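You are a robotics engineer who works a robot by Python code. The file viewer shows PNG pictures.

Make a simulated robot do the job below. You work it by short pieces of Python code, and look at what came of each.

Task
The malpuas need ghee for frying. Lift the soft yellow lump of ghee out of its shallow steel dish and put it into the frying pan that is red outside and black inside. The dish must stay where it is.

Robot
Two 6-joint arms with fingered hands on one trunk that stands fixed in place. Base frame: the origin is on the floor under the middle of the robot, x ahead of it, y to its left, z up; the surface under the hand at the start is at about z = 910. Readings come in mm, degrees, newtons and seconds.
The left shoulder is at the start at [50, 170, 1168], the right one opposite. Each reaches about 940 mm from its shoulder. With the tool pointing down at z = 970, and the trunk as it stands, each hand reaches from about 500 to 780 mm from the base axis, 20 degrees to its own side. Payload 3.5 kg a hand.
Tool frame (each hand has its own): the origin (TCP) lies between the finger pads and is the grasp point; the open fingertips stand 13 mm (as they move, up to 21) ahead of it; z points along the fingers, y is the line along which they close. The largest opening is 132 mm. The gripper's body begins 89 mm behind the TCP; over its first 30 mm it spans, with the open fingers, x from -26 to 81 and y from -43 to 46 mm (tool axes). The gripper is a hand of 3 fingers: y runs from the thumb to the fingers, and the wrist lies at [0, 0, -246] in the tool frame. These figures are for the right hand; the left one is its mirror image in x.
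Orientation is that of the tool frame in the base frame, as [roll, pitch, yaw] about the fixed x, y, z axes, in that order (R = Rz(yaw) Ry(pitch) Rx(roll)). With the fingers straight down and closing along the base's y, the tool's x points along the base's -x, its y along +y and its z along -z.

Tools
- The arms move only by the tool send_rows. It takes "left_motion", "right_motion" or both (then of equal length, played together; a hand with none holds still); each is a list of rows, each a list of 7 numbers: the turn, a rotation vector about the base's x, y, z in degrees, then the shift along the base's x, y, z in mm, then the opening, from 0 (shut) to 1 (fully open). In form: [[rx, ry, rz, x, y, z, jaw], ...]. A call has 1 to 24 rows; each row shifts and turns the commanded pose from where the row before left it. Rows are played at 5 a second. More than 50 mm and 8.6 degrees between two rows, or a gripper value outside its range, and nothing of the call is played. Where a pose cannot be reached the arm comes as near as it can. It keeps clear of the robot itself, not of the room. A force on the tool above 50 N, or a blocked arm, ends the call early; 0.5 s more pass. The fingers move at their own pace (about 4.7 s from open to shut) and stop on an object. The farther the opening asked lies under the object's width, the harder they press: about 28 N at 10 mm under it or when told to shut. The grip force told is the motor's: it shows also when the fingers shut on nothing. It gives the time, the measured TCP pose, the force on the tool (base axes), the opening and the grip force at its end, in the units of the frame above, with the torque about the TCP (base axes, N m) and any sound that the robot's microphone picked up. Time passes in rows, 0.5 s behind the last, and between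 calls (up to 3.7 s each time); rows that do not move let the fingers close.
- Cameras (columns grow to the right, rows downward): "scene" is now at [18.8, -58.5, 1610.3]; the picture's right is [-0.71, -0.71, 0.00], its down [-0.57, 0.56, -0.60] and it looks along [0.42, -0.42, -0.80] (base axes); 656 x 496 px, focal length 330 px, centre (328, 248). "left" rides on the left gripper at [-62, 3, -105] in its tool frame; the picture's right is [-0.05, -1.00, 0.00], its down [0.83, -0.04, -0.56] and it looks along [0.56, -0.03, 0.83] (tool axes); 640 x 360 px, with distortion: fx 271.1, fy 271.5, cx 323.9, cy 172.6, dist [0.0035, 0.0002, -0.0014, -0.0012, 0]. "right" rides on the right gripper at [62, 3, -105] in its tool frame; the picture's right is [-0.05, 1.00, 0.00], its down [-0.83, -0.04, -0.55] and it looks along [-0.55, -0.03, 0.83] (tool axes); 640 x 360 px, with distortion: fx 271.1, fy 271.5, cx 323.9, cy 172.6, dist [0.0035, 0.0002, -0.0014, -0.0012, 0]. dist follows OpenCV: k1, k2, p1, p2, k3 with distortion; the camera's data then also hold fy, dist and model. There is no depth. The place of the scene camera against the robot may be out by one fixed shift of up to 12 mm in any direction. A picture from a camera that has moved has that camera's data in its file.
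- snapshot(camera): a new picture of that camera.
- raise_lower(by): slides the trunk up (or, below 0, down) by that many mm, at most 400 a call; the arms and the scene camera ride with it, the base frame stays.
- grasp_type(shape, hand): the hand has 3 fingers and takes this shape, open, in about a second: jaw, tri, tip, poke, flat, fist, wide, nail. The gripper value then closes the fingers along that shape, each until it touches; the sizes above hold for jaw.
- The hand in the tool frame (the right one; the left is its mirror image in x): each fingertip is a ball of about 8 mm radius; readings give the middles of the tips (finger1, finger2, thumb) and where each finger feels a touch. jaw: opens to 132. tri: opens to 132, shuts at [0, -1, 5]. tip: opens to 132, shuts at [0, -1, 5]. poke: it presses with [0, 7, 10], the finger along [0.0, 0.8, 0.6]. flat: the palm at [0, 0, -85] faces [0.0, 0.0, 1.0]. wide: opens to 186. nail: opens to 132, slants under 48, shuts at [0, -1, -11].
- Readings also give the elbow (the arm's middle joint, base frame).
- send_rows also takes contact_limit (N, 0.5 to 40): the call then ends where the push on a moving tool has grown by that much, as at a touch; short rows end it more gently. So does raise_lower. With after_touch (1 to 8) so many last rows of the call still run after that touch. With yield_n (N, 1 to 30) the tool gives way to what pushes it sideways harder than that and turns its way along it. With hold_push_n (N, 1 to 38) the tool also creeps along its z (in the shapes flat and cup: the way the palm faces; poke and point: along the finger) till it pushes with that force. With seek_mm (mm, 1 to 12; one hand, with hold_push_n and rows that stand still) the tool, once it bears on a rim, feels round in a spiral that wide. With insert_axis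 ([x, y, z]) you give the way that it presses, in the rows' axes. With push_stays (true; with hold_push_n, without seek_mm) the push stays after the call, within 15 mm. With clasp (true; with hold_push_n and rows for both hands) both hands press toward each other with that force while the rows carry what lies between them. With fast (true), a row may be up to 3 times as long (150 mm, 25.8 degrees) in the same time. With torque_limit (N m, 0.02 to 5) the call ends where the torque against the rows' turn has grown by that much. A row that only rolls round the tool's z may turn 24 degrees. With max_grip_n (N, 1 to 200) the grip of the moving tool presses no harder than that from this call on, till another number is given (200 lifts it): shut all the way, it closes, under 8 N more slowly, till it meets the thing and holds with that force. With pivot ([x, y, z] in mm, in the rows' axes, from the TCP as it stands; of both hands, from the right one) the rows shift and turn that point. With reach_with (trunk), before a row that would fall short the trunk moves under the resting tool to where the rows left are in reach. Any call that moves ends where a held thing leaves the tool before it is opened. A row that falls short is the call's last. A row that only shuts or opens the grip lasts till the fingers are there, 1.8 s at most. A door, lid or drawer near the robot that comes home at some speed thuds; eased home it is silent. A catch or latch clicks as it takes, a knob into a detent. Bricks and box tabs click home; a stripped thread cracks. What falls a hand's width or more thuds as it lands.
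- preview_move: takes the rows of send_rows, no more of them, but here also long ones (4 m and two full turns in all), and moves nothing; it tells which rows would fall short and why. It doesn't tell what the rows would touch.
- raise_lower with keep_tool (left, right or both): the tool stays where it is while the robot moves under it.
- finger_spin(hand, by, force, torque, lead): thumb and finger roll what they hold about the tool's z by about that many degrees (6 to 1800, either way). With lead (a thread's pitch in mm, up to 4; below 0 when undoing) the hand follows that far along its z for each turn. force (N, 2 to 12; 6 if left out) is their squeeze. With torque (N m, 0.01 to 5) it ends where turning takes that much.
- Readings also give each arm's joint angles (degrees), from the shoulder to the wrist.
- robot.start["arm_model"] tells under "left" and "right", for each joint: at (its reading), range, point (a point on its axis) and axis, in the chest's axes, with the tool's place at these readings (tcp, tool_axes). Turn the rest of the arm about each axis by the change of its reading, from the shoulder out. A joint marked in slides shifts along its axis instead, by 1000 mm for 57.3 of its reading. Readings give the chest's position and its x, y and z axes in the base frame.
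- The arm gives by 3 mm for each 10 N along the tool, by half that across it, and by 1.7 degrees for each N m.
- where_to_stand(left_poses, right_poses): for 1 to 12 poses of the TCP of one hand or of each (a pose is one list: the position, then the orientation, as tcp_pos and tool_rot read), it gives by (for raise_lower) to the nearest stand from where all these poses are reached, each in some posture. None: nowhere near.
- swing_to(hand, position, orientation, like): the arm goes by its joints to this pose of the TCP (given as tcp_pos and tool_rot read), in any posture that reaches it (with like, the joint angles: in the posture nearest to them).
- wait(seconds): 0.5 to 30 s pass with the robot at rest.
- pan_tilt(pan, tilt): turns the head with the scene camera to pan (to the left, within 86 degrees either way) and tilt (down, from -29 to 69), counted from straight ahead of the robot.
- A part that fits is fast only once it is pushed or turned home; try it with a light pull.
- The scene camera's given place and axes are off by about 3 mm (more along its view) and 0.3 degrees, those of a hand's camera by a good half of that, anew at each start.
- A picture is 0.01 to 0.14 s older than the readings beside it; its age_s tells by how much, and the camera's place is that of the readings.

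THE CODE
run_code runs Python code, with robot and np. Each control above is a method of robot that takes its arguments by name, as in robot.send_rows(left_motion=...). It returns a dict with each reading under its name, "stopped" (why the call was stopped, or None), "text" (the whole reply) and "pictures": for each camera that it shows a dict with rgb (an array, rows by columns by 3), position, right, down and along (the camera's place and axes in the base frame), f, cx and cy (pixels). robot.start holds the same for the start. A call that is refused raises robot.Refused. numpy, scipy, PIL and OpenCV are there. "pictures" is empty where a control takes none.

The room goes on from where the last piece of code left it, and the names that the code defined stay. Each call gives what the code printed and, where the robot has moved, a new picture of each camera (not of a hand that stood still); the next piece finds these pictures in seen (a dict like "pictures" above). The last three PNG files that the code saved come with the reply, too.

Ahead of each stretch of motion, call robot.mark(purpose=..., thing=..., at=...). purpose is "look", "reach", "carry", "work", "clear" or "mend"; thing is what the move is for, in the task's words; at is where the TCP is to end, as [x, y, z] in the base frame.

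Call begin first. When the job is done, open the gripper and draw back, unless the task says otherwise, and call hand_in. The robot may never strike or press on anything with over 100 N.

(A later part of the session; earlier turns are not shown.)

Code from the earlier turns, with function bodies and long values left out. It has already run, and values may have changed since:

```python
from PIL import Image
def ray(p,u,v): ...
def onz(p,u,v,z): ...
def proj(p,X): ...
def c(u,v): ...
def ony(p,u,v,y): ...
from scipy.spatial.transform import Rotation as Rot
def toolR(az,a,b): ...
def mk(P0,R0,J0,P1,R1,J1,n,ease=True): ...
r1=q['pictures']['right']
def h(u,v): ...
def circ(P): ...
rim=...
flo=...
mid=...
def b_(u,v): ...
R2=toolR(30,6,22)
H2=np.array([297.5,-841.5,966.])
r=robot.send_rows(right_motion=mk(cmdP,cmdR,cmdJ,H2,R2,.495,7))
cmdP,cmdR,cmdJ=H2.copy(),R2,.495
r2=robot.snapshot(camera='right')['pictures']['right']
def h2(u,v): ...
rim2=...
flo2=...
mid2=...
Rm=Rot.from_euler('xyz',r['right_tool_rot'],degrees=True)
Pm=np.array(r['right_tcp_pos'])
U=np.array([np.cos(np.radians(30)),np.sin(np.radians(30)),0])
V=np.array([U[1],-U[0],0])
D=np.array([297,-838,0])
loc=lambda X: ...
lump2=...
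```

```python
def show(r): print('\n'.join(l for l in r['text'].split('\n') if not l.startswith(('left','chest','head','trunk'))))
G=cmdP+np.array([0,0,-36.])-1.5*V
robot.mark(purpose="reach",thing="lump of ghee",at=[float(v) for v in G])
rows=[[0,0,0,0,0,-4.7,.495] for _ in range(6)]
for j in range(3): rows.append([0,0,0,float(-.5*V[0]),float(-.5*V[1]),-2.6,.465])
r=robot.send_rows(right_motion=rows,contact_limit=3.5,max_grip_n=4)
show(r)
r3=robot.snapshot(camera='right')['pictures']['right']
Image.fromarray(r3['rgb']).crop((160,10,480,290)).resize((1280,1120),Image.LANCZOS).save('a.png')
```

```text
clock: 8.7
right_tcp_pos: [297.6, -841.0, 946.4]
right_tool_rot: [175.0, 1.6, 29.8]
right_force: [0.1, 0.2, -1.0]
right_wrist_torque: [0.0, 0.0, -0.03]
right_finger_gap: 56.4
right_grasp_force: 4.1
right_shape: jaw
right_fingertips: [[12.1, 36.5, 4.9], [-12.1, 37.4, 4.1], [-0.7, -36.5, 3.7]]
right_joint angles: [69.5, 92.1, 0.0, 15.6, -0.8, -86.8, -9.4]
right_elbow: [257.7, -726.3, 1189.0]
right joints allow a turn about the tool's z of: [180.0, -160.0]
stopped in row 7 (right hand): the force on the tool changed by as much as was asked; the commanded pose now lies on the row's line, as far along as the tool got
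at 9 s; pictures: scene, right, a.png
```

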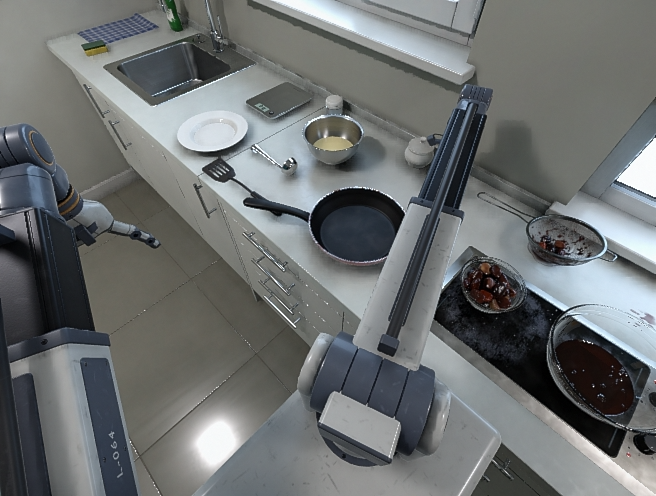

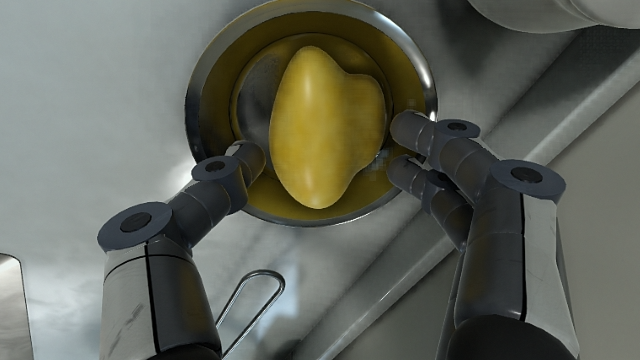

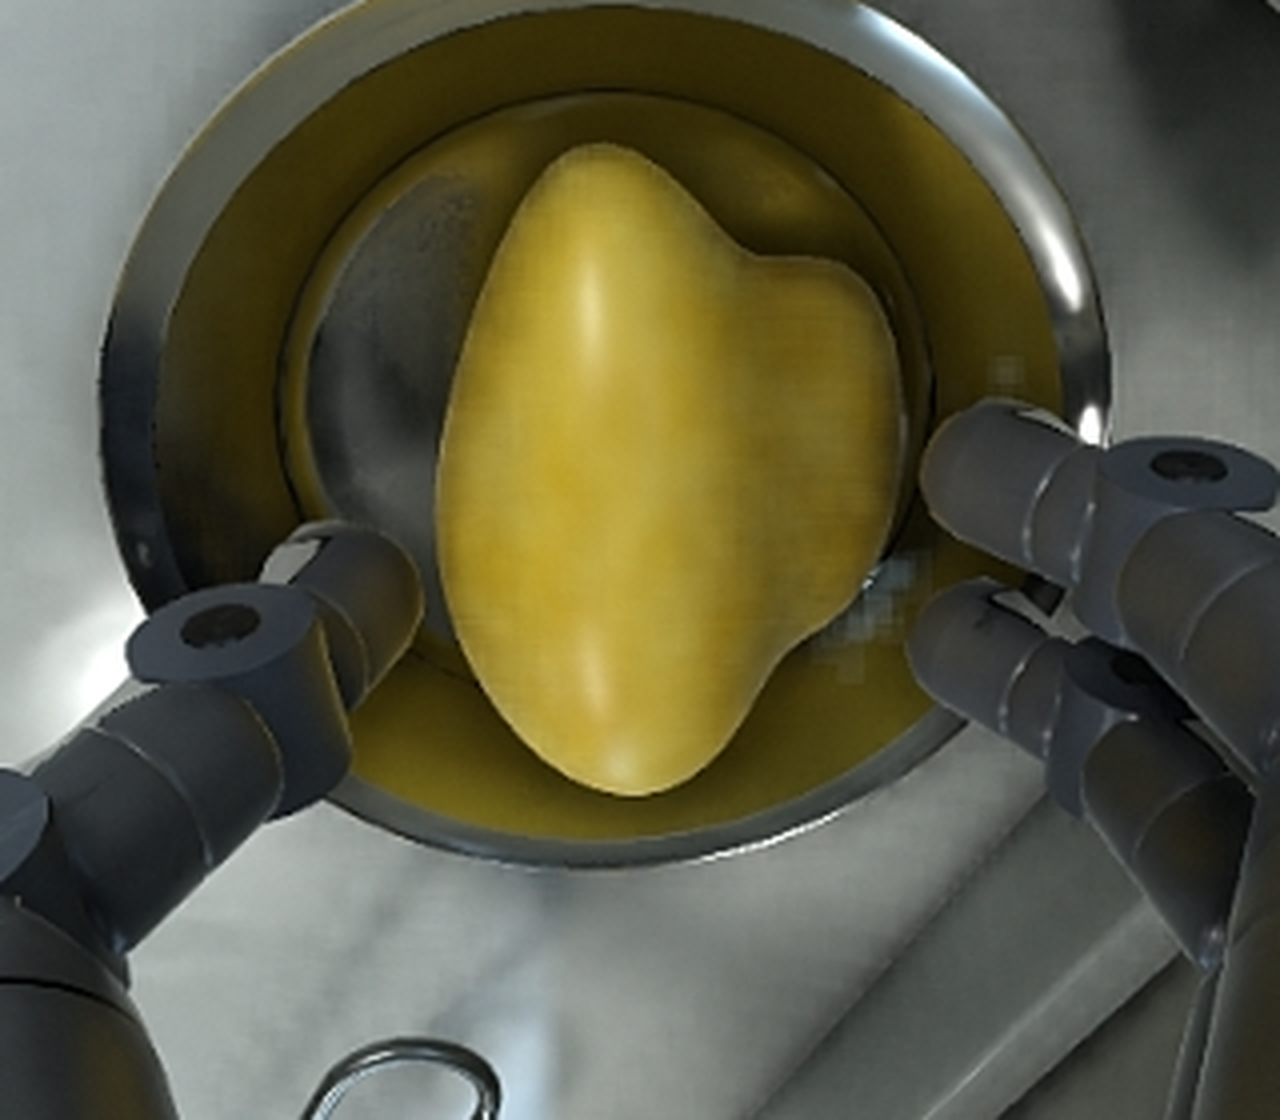

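```python
print({k:v for k,v in r.items() if k not in('pictures','text')})
def overlay(p,box=(160,0,480,290),k=4,name='a.png',rr=None):
    from PIL import ImageDraw
    I=Image.fromarray(p['rgb']).crop(box).resize(((box[2]-box[0])*k,(box[3]-box[1])*k),Image.LANCZOS);d=ImageDraw.Draw(I)
    def dot(X,col):
        u,v=(proj(p,X)+.5-box[:2])*k;d.ellipse([u-3,v-3,u+3,v+3],fill=col)
    for t in np.linspace(0,2*np.pi,48):
        dot([298.1+58.7*np.cos(t),-838+58.7*np.sin(t),935],'red');dot([297.6+43.7*np.cos(t),-837.9+43.7*np.sin(t),914],'cyan')
    for q in lump2: dot(onz(r2,*h2(*q),926),'lime')
    if rr:
        Rm=Rot.from_euler('xyz',rr['right_tool_rot'],degrees=True);Pm=np.array(rr['right_tcp_pos'])
        for t in rr['right_fingertips']: dot(Pm+Rm.apply(t),'magenta');print(loc(Pm+Rm.apply(t)))
    I.save(name)
overlay(r3,rr=r)
```

```text
{'stopped': "stopped in row 7 (right hand): the force on the tool changed by as much as was asked; the commanded pose now lies on the row's line, as far along as the tool got", 'clock': 8.7, 'left_tcp_pos': [526.0, -18.5, 1103.6], 'left_tool_rot': [179.9, -0.2, 180.0], 'left_force': [-0.1, -0.2, -0.4], 'left_wrist_torque': [-0.01, -0.01, 0.0], 'left_finger_gap': 132.0, 'left_grasp_force': 0.0, 'left_shape': 'jaw', 'left_fingertips': [[-12.1, 74.2, 4.7], [12.6, 73.9, 5.4], [0.7, -74.1, 4.5]], 'left_joint angles': [-21.6, 109.7, 0.0, 7.1, 0.0, -109.8, 111.6], 'left_elbow': [436.6, 16.9, 1316.8], 'right_tcp_pos': [297.6, -841.0, 946.4], 'right_tool_rot': [175.0, 1.6, 29.8], 'right_force': [0.1, 0.2, -1.0], 'right_wrist_torque': [0.0, 0.0, -0.03], 'right_finger_gap': 56.4, 'right_grasp_force': 4.1, 'right_shape': 'jaw', 'right_fingertips': [[12.1, 36.5, 4.9], [-12.1, 37.4, 4.1], [-0.7, -36.5, 3.7]], 'right_joint angles': [69.5, 92.1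, 0.0, 15.6, -0.8, -86.8, -9.4], 'right_elbow': [257.7, -726.3, 1189.0], "right joints allow a turn about the tool's z of": [180.0, -160.0], 'trunk travel left (down, up)': [-653.0, 57.0], 'chest position': [1.4, -0.3, 1167.1], 'chest axes': [[1.0, 0.0, -0.0006], [0.0, 1.0, 0.0011], [0.0006, -0.0011, 1.0]], 'head pan, tilt': [-44.9, 53.1], 'stopped in row 7 (right hand)': "the force on the tool changed by as much as was asked; the commanded pose now lies on the row's line, as far along as the tool got"}
[ 10.9  39.7 944.4]
[-13.2  40.5 945.9]
[ -1.7 -33.1 939.6]
at 9 s; pictures: a.png
```

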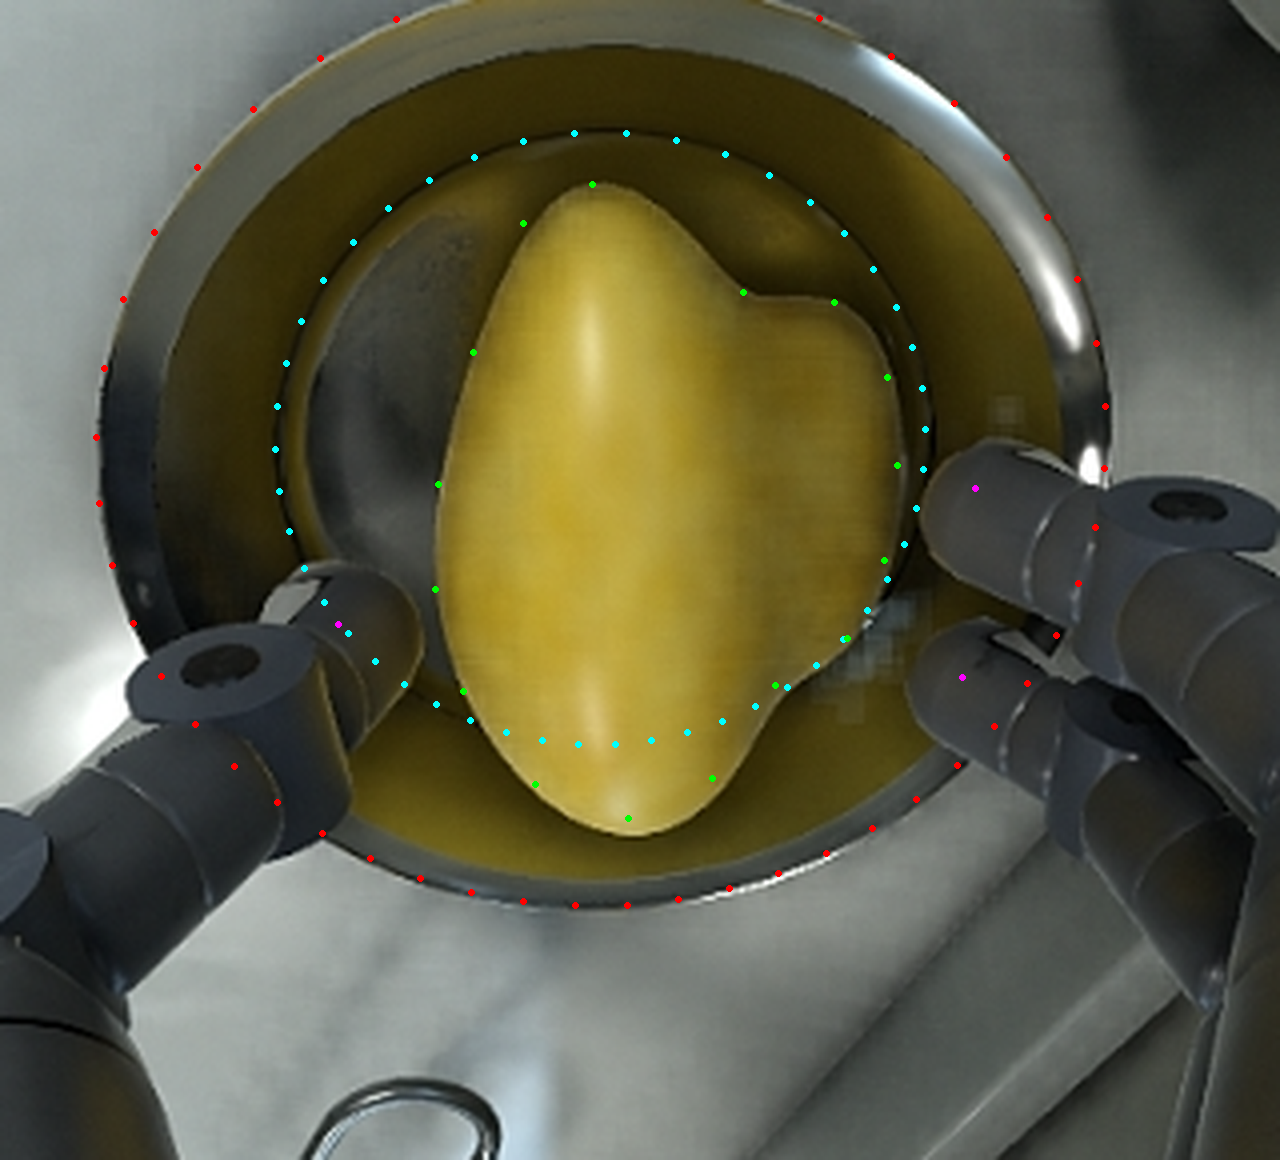

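```python
q=robot.snapshot(camera='right');r4=q['pictures']['right'];print({k:v for k,v in q.items() if k!='pictures'},r4['position'],r4['age_s'],r3['age_s'],r3['position'])
overlay(r4,rr=r)
```

```text
{'stopped': None, 'text': 'taken', 'taken': ''} [ 350.7 -804.5 1050.9] 0.116 0.116 [ 350.7 -804.5 1050.9]
[ 10.9  39.7 944.4]
[-13.2  40.5 945.9]
[ -1.7 -33.1 939.6]
at 9 s; pictures: a.png
```

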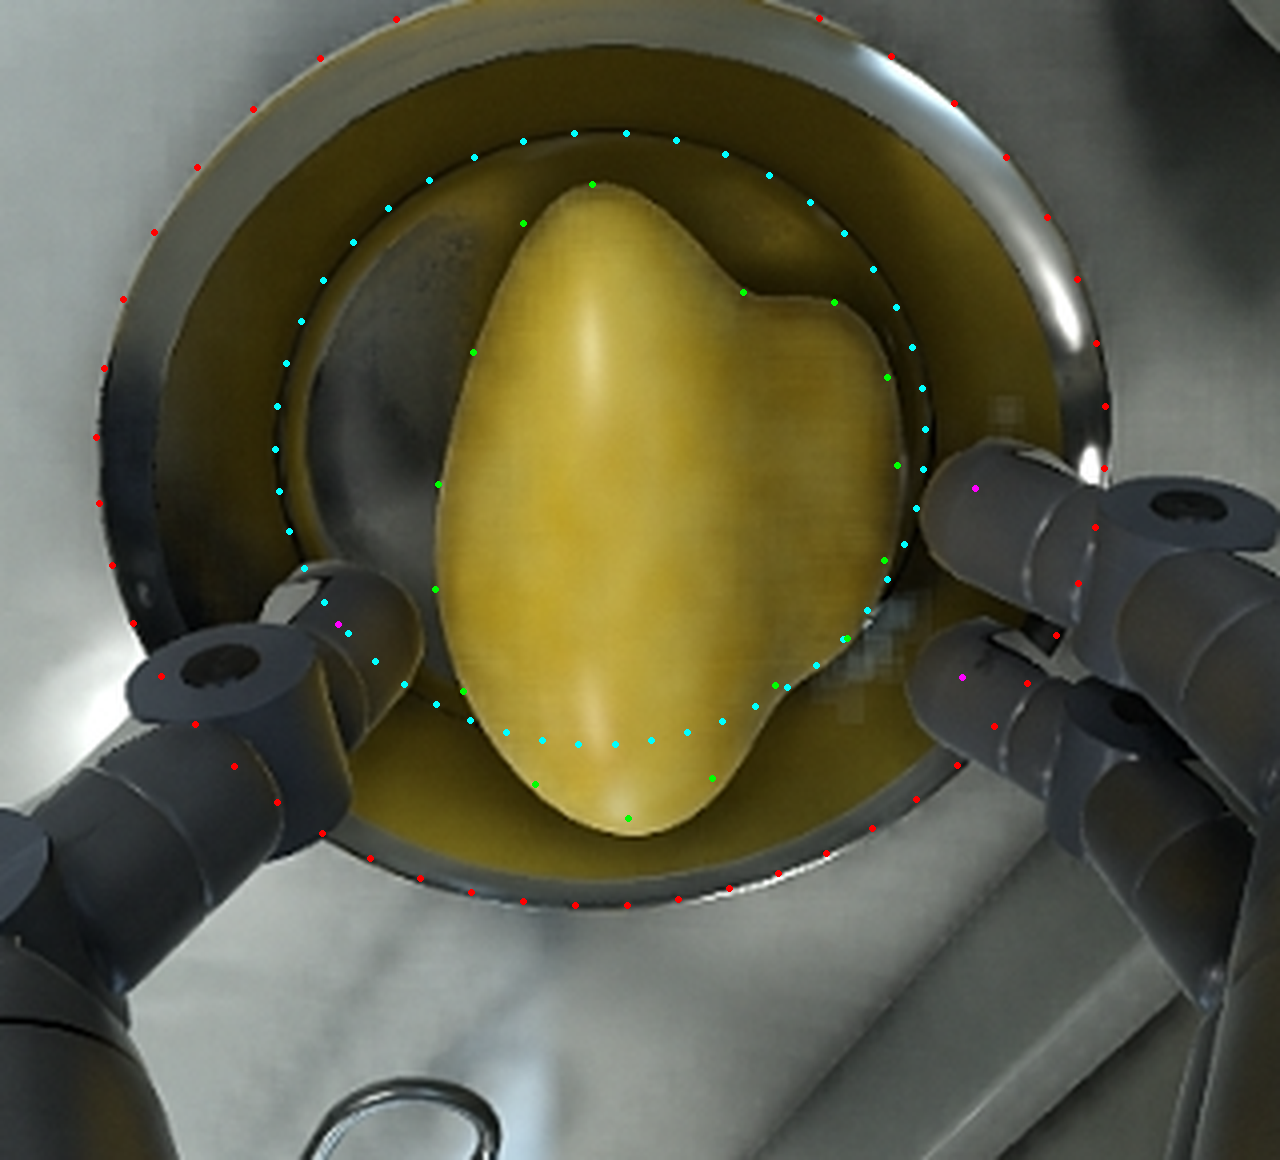

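```python
r=robot.wait(seconds=0.5);show(r)
r4=robot.snapshot(camera='right')['pictures']['right'];overlay(r4,rr=r)
```

```text
clock: 9.2
right_tcp_pos: [297.9, -841.7, 944.8]
right_tool_rot: [175.0, 1.6, 29.8]
right_force: [0.0, 0.1, -0.5]
right_mean force: [-0.13, -0.27, -0.12]
right_wrist_torque: [0.01, 0.0, 0.03]
right_finger_gap: 60.6
right_grasp_force: 0.0
right_shape: jaw
right_fingertips: [[11.9, 37.9, 5.4], [-12.2, 37.8, 4.5], [0.0, -40.4, 3.9]]
right_touch: [-, [-16.6, 39.6, 13.4], -]
right_joint angles: [69.5, 92.1, 0.0, 15.6, -0.7, -86.8, -9.5]
right_elbow: [258.8, -721.6, 1189.7]
[ 10.6  41.9 942.4]
[-13.4  41.7 944. ]
[ -1.1 -36.3 937.4]
at 9 s; pictures: scene, right, a.png
```

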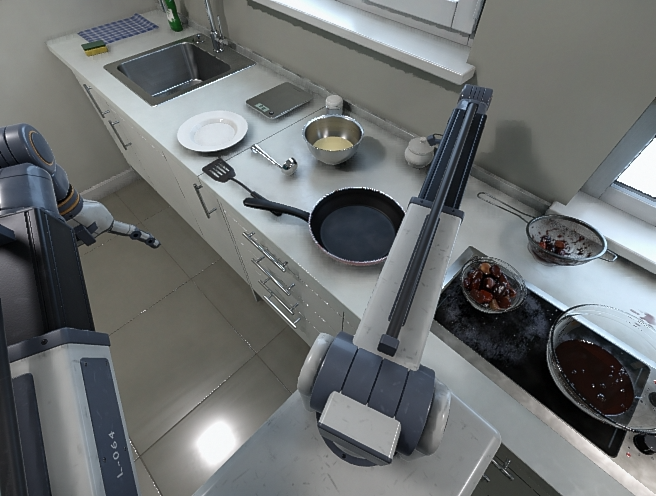

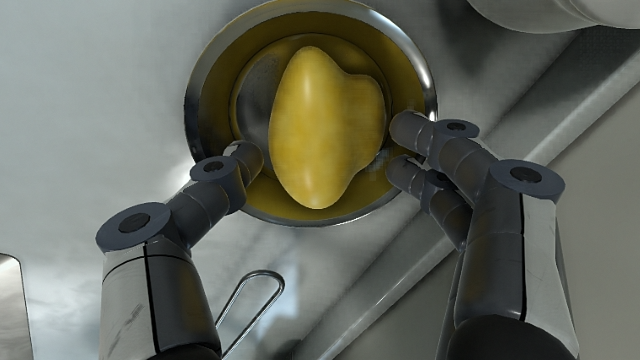

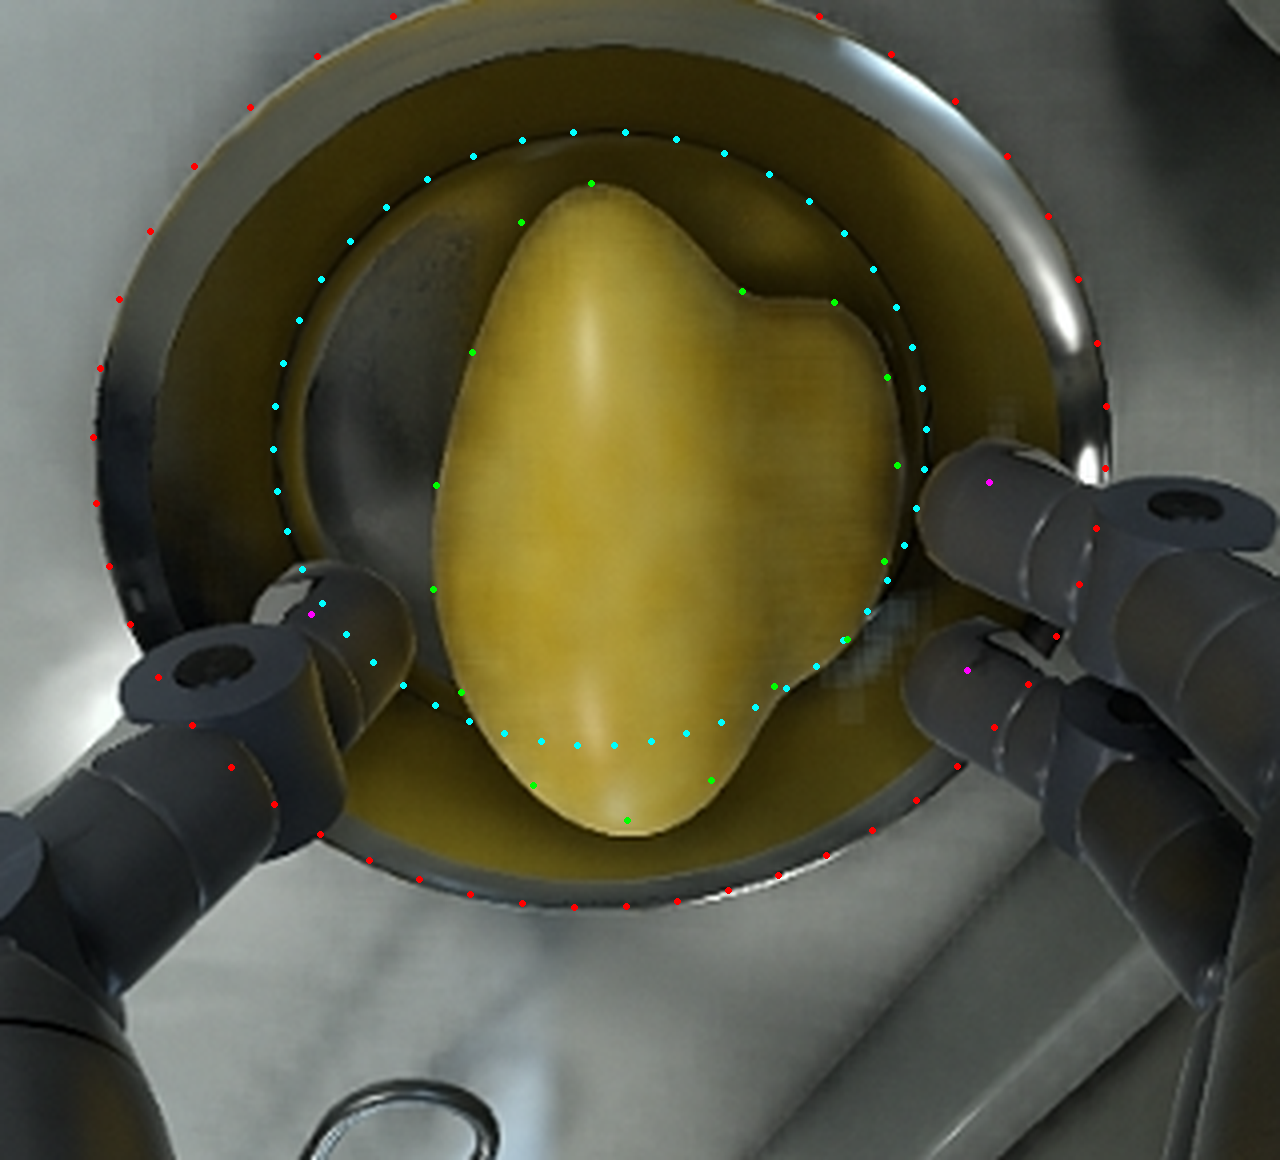

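```python
def row(du,dv,dz,j): d=du*U+dv*V; return [0,0,0,float(d[0]),float(d[1]),float(dz),float(j)]
rows=[row(1.5,-1.2,0,.435),row(1,-0.8,-1,.435),row(0,-0.3,-2,.435),row(0,-.2,-2,.435),row(0,0,-2,.435),row(0,0,-2,.435),row(0,0,-2,.435),row(0,0,-1.5,.435)]
G=np.array(r['right_tcp_pos'])+np.array(rows)[:,3:6].sum(0)
robot.mark(purpose="reach",thing="lump of ghee",at=[float(v) for v in G])
r=robot.send_rows(right_motion=rows,contact_limit=2.5);show(r)
r5=robot.snapshot(camera='right')['pictures']['right'];overlay(r5,rr=r)
```

```text
clock: 11.5
right_tcp_pos: [300.3, -837.9, 935.6]
right_tool_rot: [174.9, 1.6, 29.8]
right_force: [0.0, 0.6, 0.9]
right_wrist_torque: [-0.04, 0.0, 0.0]
right_finger_gap: 56.7
right_grasp_force: 0.1
right_shape: jaw
right_fingertips: [[12.0, 36.7, 5.4], [-12.0, 36.2, 4.4], [-0.2, -36.9, 4.3]]
right_touch: [-, [-15.5, 42.3, 9.2], [0.6, -46.8, 6.7]]
right_joint angles: [69.2, 91.3, 0.0, 15.4, -0.8, -85.9, -9.2]
right_elbow: [256.2, -721.7, 1179.4]
right joints allow a turn about the tool's z of: [180.0, -160.0]
stopped in row 8 (right hand): the force on the tool changed by as much as was asked; the commanded pose now lies on the row's line, as far along as the tool got
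[ 14.7  38.6 933.1]
[ -9.2  38.  934.8]
[  2.6 -34.8 928. ]
at 12 s; pictures: scene, right, a.png
```

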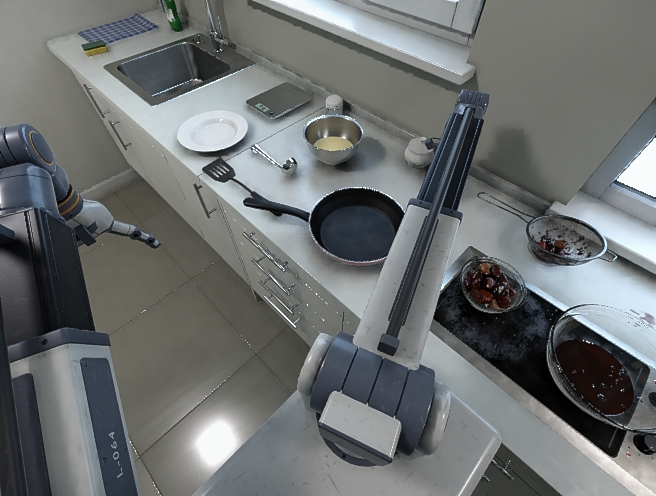

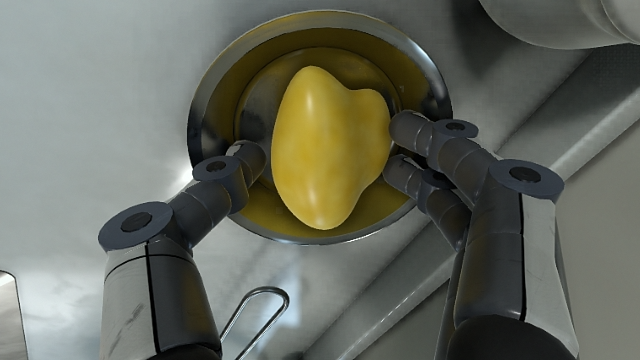

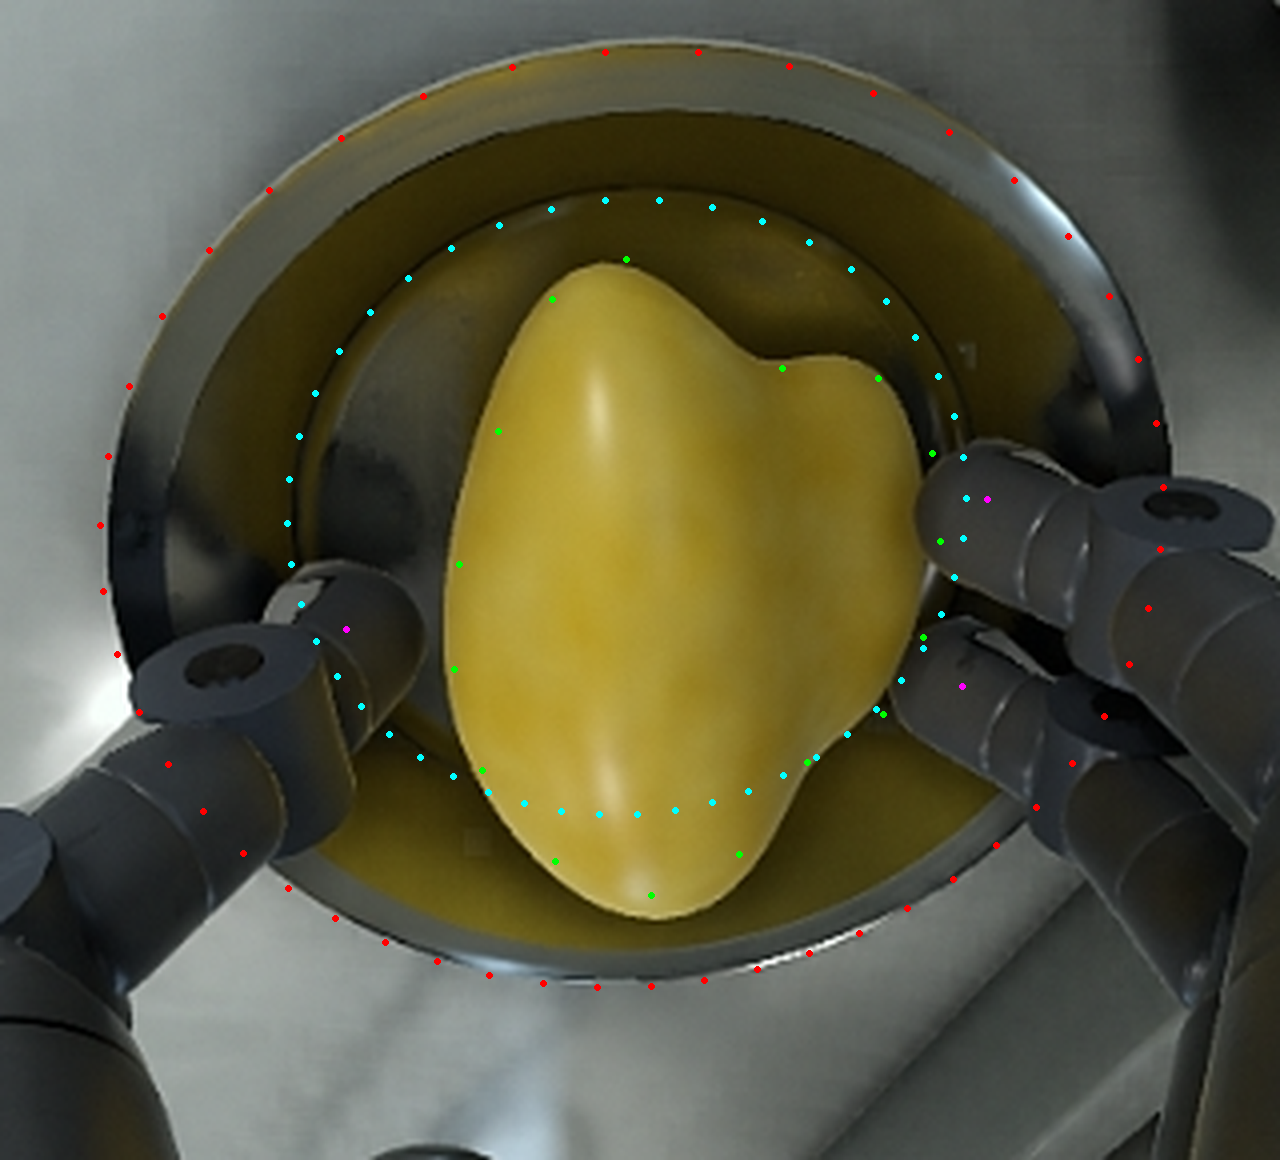

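```python
rows=[row(-.5,0,-1.5,0),row(0,0,0,0),row(0,0,0,0)]
robot.mark(purpose="reach",thing="lump of ghee",at=[300,-838,934])
r=robot.send_rows(right_motion=rows,max_grip_n=4);show(r)
r6=robot.snapshot(camera='right')['pictures']['right'];overlay(r6,rr=r)
```

```text
clock: 12.6
right_tcp_pos: [300.0, -837.7, 935.1]
right_tool_rot: [174.9, 1.6, 29.8]
right_force: [0.1, -1.1, 1.9]
right_mean force: [0.29, -0.43, 2.02]
right_wrist_torque: [-0.03, -0.03, 0.01]
right_finger_gap: 48.2
right_grasp_force: 0.1
right_shape: jaw
right_fingertips: [[12.3, 31.0, 6.0], [-12.1, 30.5, 5.8], [-0.5, -36.1, 3.8]]
right_joint angles: [69.3, 91.2, 0.0, 15.4, -0.7, -85.8, -9.2]
right_elbow: [258.9, -721.9, 1179.9]
right joints allow a turn about the tool's z of: [180.0, -160.0]
[ 14.8  32.7 931.5]
[ -9.5  32.1 932.4]
[  2.2 -34.4 928.1]
at 13 s; pictures: scene, right, a.png
```

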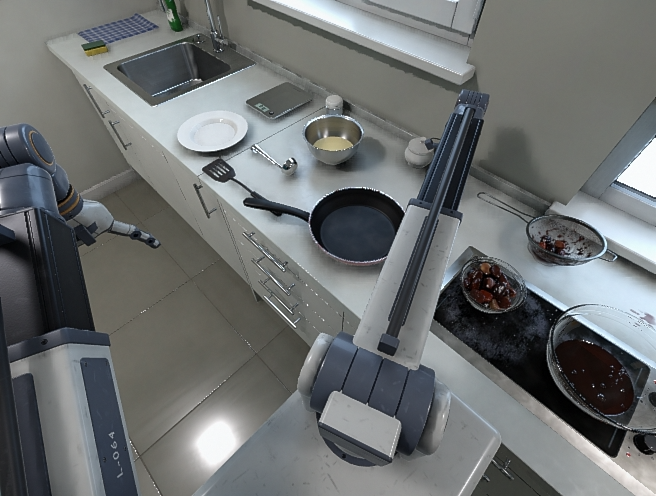

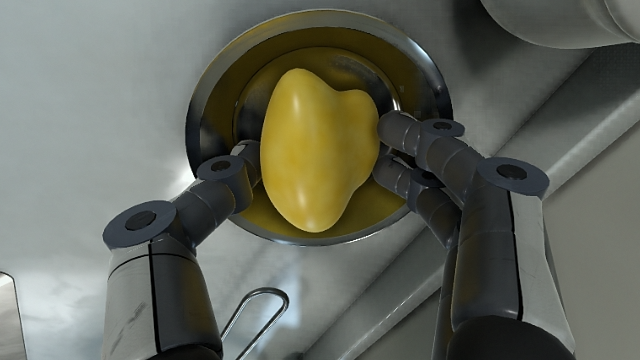

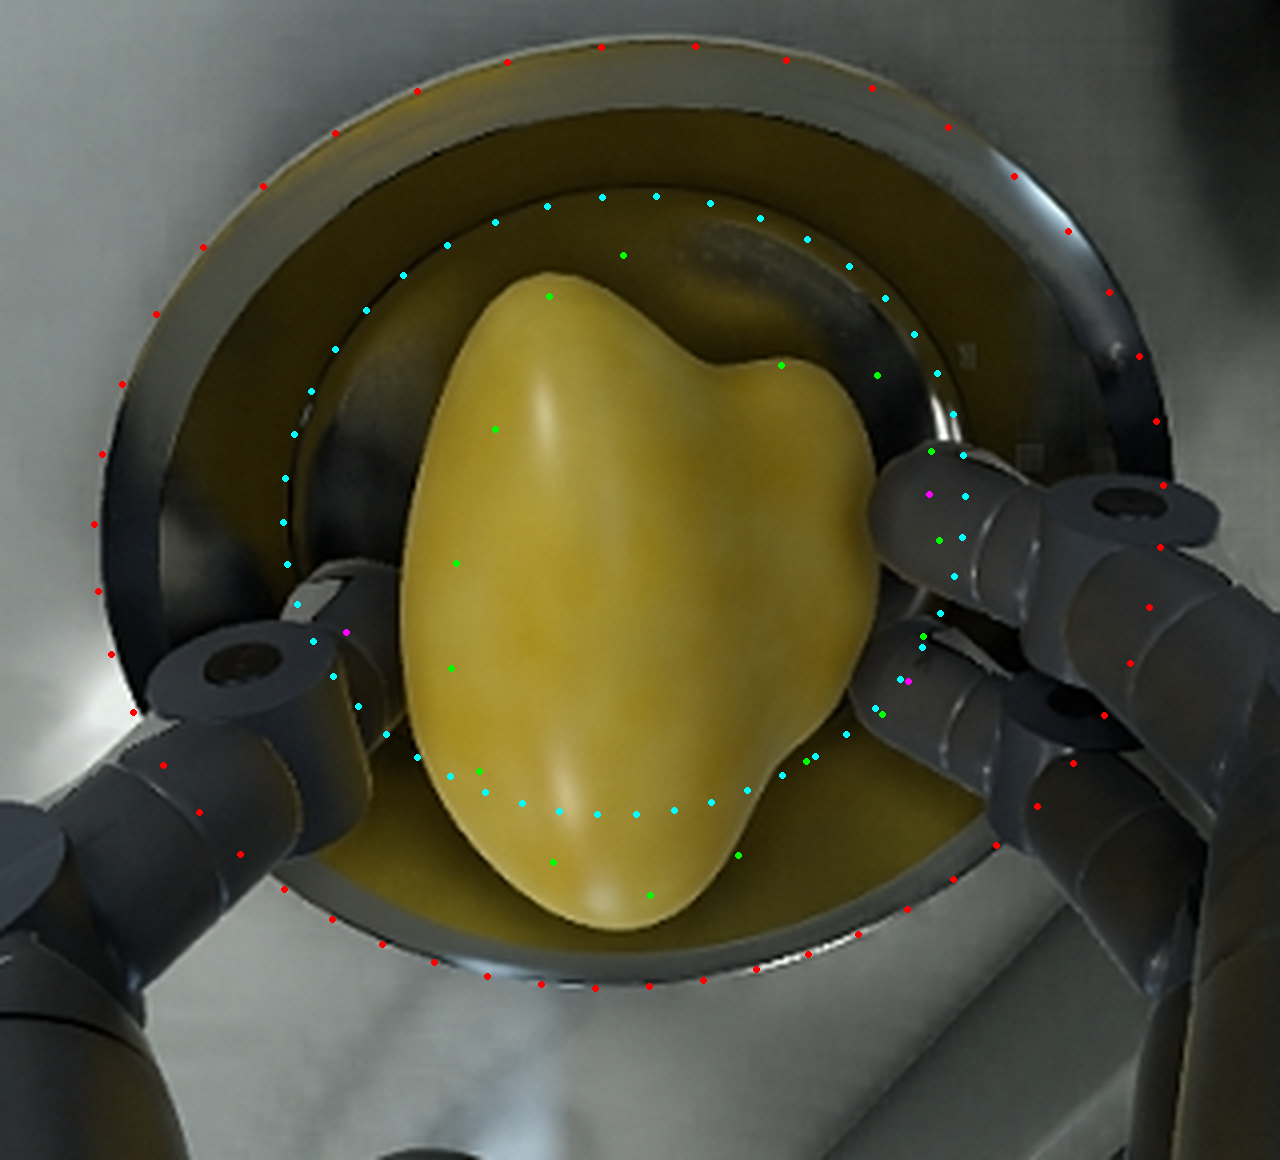

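```python
r=robot.wait(seconds=0.6);show(r)
r6=robot.snapshot(camera='right')['pictures']['right'];overlay(r6,rr=r)
```

```text
clock: 13.2
right_tcp_pos: [300.1, -837.9, 935.3]
right_tool_rot: [174.9, 1.6, 29.8]
right_force: [0.5, -1.2, 3.4]
right_mean force: [0.33, -1.35, 2.16]
right_wrist_torque: [-0.02, 0.03, 0.01]
right_finger_gap: 46.5
right_grasp_force: 0.1
right_shape: jaw
right_fingertips: [[12.1, 28.1, 6.6], [-11.7, 26.9, 5.7], [-0.8, -39.6, 4.4]]
right_touch: [-, -, [0.6, -47.0, 6.9]]
right_joint angles: [69.2, 91.2, 0.0, 15.4, -0.8, -85.8, -9.2]
right_elbow: [258.9, -721.9, 1179.9]
[ 14.6  30.1 930.9]
[ -9.1  28.7 932.3]
[  1.9 -37.6 927.4]
at 13 s; pictures: scene, a.png
```

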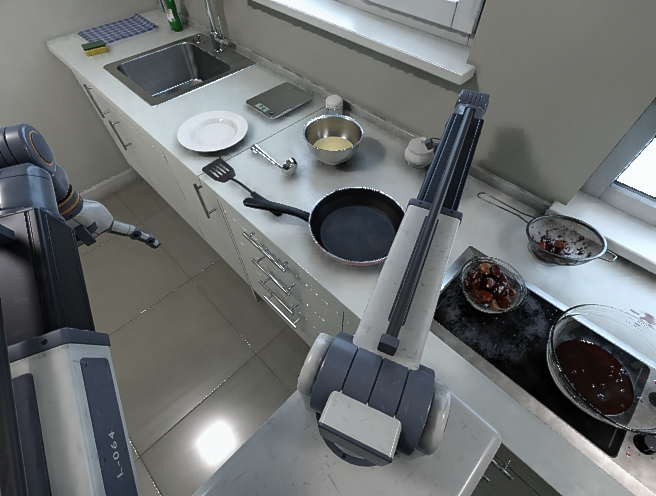

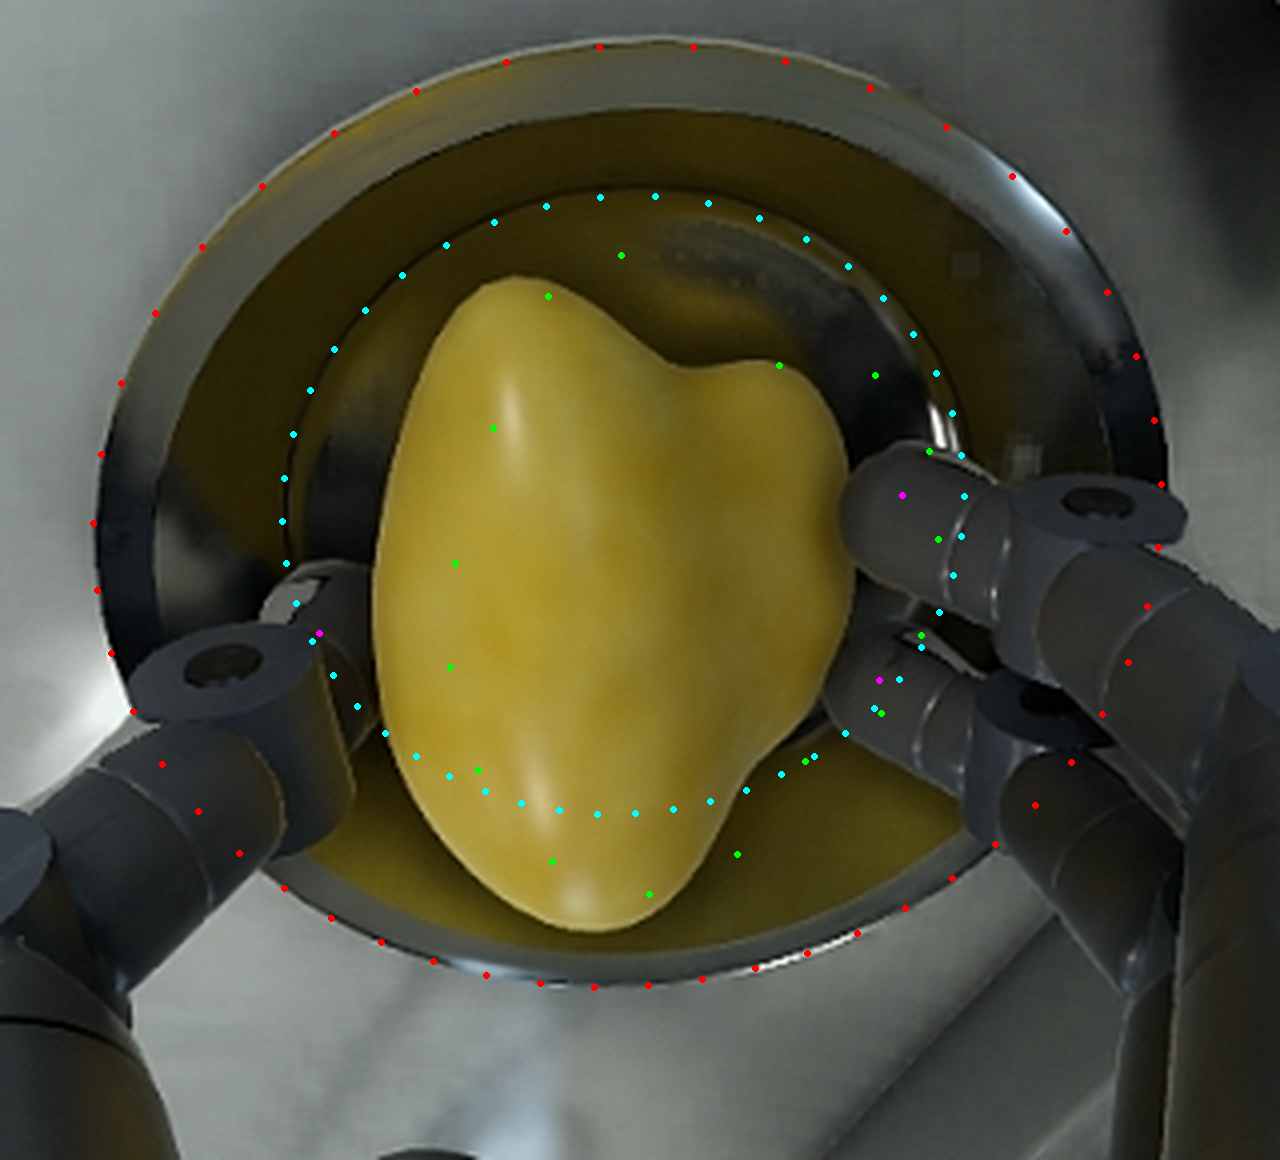

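```python
J=.31
rows=[row(0,0,dz,J) for dz in (2,4,6,8,8,8,8,6)]
robot.mark(purpose="carry",thing="lump of ghee",at=[300,-838,985])
r=robot.send_rows(right_motion=rows);show(r)
r7=robot.snapshot(camera='right')['pictures']['right'];overlay(r7,rr=r)
```

```text
clock: 15.3
right_tcp_pos: [298.2, -839.7, 983.0]
right_tool_rot: [175.0, 1.6, 29.8]
right_force: [-0.6, -0.3, -1.1]
right_wrist_torque: [-0.03, 0.01, 0.0]
right_finger_gap: 45.5
right_grasp_force: 3.6
right_shape: jaw
right_fingertips: [[12.0, 25.2, 5.4], [-12.0, 25.0, 5.0], [-0.3, -37.6, 2.9]]
right_joint angles: [69.4, 95.2, 0.0, 15.6, -0.8, -89.9, -9.4]
right_elbow: [258.4, -722.6, 1222.7]
right joints allow a turn about the tool's z of: [180.0, -160.0]
[ 12.   27.7 979.5]
[-12.   27.4 980.5]
[ -0.2 -35.1 976.8]
at 15 s; pictures: scene, right, a.png
```

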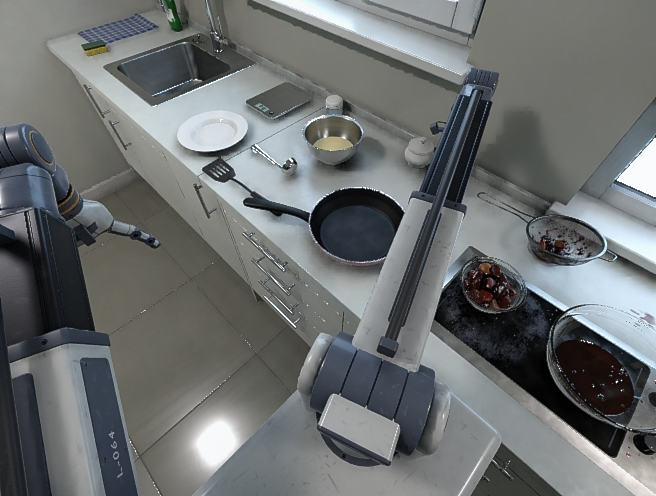

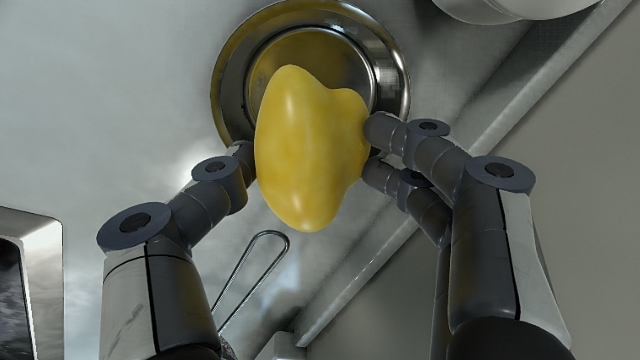

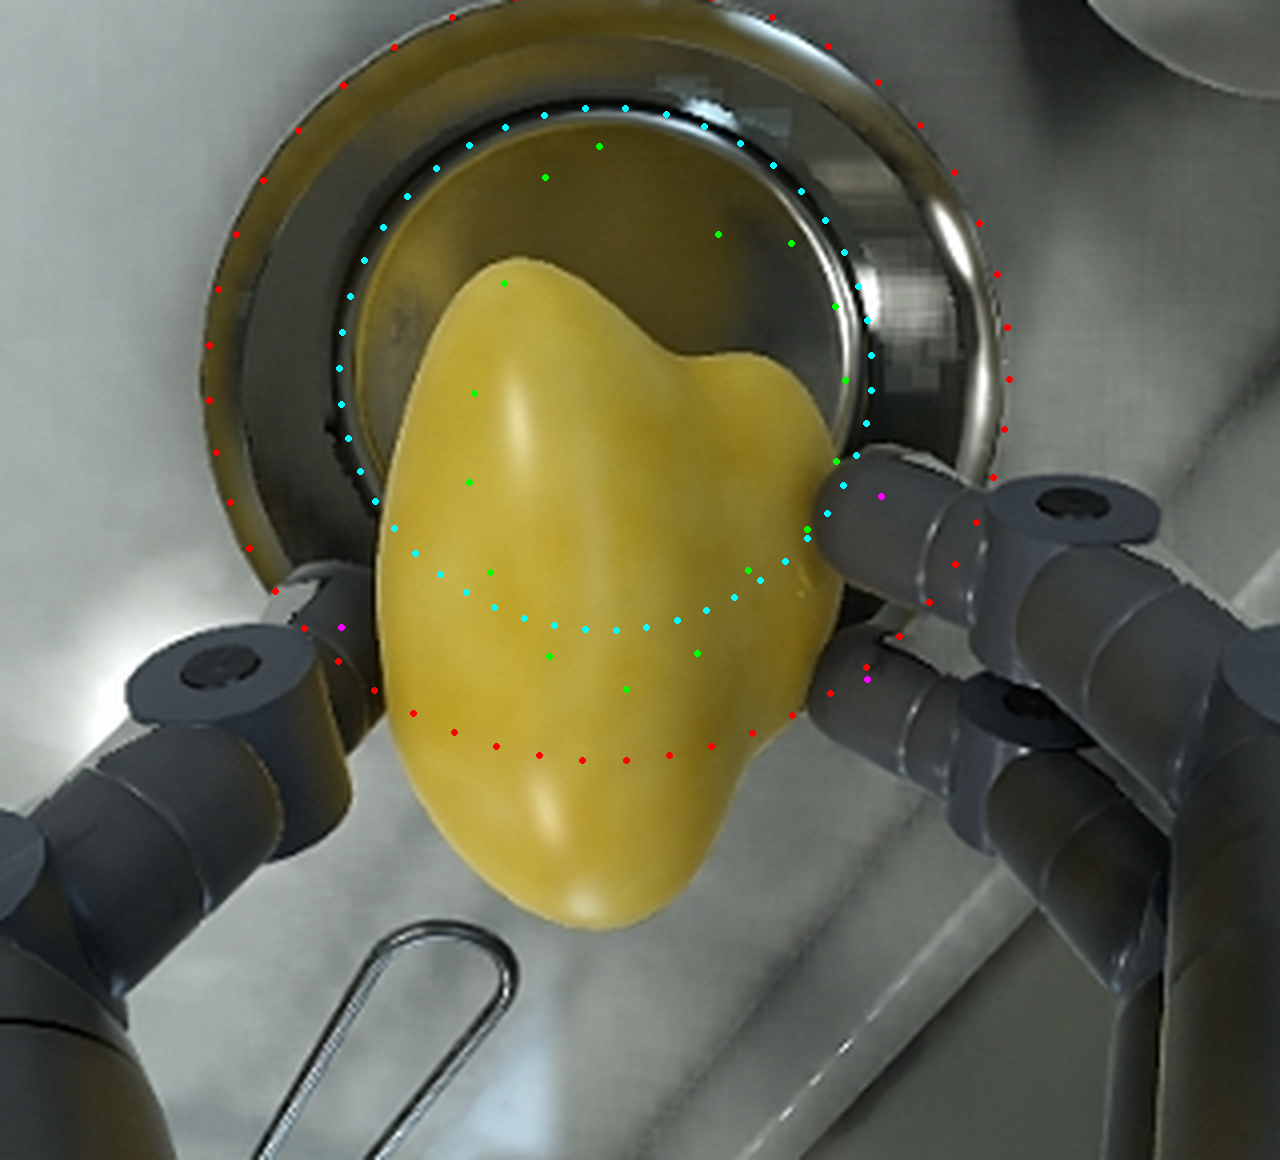

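```python
P0=np.array([298.5,-839.5,984.]);P1=np.array([367,-519,952.])
ss=lambda t:(lambda x:x*x*(3-2*x))(np.clip(t,0,1))
N=20;pts=[]
for i in range(N+1):
    xy=P0[:2]+(P1[:2]-P0[:2])*ss(i/16);z=984+30*ss(i/6)-62*ss((i-11.5)/8.5);pts.append([*xy,z])
pts=np.array(pts);rows=[[0,0,0,*map(float,d),J] for d in np.diff(pts,axis=0)]
pv=robot.preview_move(right_motion=rows)['text'];print(pv)
if pv.startswith('every row'):
    robot.mark(purpose="carry",thing="lump of ghee",at=[367,-519,937])
    r=robot.send_rows(right_motion=rows);show(r)
```

```text
every row is in reach
right fingertips at the last pose, as now bent (base frame): [[391.0, -533.0, 949.0], [370.0, -545.0, 949.0], [349.0, -485.0, 944.0]]
clock: 19.6
right_tcp_pos: [367.2, -516.8, 953.0]
right_tool_rot: [174.9, 1.6, 29.8]
right_force: [0.8, -0.3, -0.5]
right_wrist_torque: [-0.02, -0.01, 0.0]
right_finger_gap: 45.4
right_grasp_force: 3.8
right_shape: jaw
right_fingertips: [[12.0, 25.2, 5.4], [-12.0, 25.0, 5.0], [-0.3, -37.6, 2.9]]
right_joint angles: [46.1, 93.9, 0.0, 1.7, -2.8, -89.4, 13.8]
right_elbow: [292.0, -423.4, 1195.0]
right joints allow a turn about the tool's z of: [150.0, -180.0]
at 20 s; pictures: scene, right
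```

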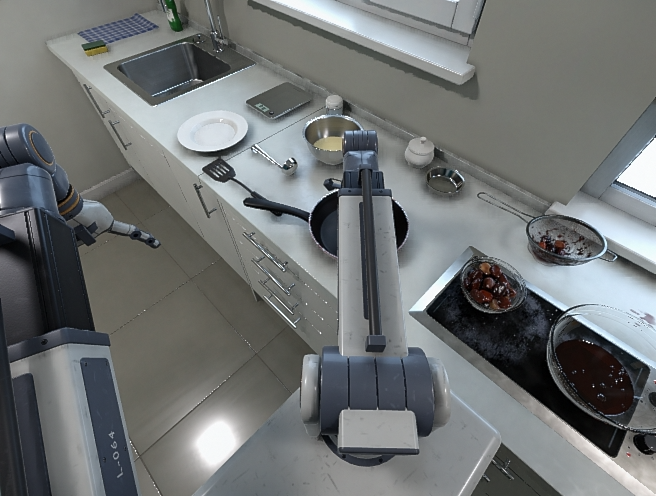

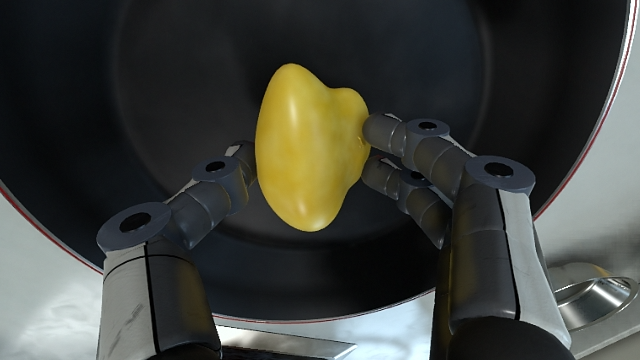

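```python
robot.mark(purpose="carry",thing="lump of ghee",at=[367,-519,932])
rows=[row(0,0,-dz,J) for dz in (3,4,4,3,2,2,1.5,1.5)]
r=robot.send_rows(right_motion=rows,contact_limit=1.5);show(r)
```

```text
clock: 21.3
right_tcp_pos: [367.7, -517.8, 939.8]
right_tool_rot: [174.9, 1.6, 29.8]
right_force: [0.5, 0.3, 0.2]
right_wrist_torque: [-0.02, 0.06, -0.01]
right_finger_gap: 45.6
right_grasp_force: 3.9
right_shape: jaw
right_fingertips: [[12.0, 25.2, 5.4], [-12.0, 25.0, 5.0], [-0.3, -37.6, 2.9]]
right_joint angles: [46.2, 92.2, 0.0, 1.7, -2.8, -87.7, 13.8]
right_elbow: [292.0, -421.7, 1179.7]
right joints allow a turn about the tool's z of: [150.0, -180.0]
stopped in row 6 (right hand): the force on the tool changed by as much as was asked; the commanded pose now lies on the row's line, as far along as the tool got
at 21 s; pictures: scene, right
```

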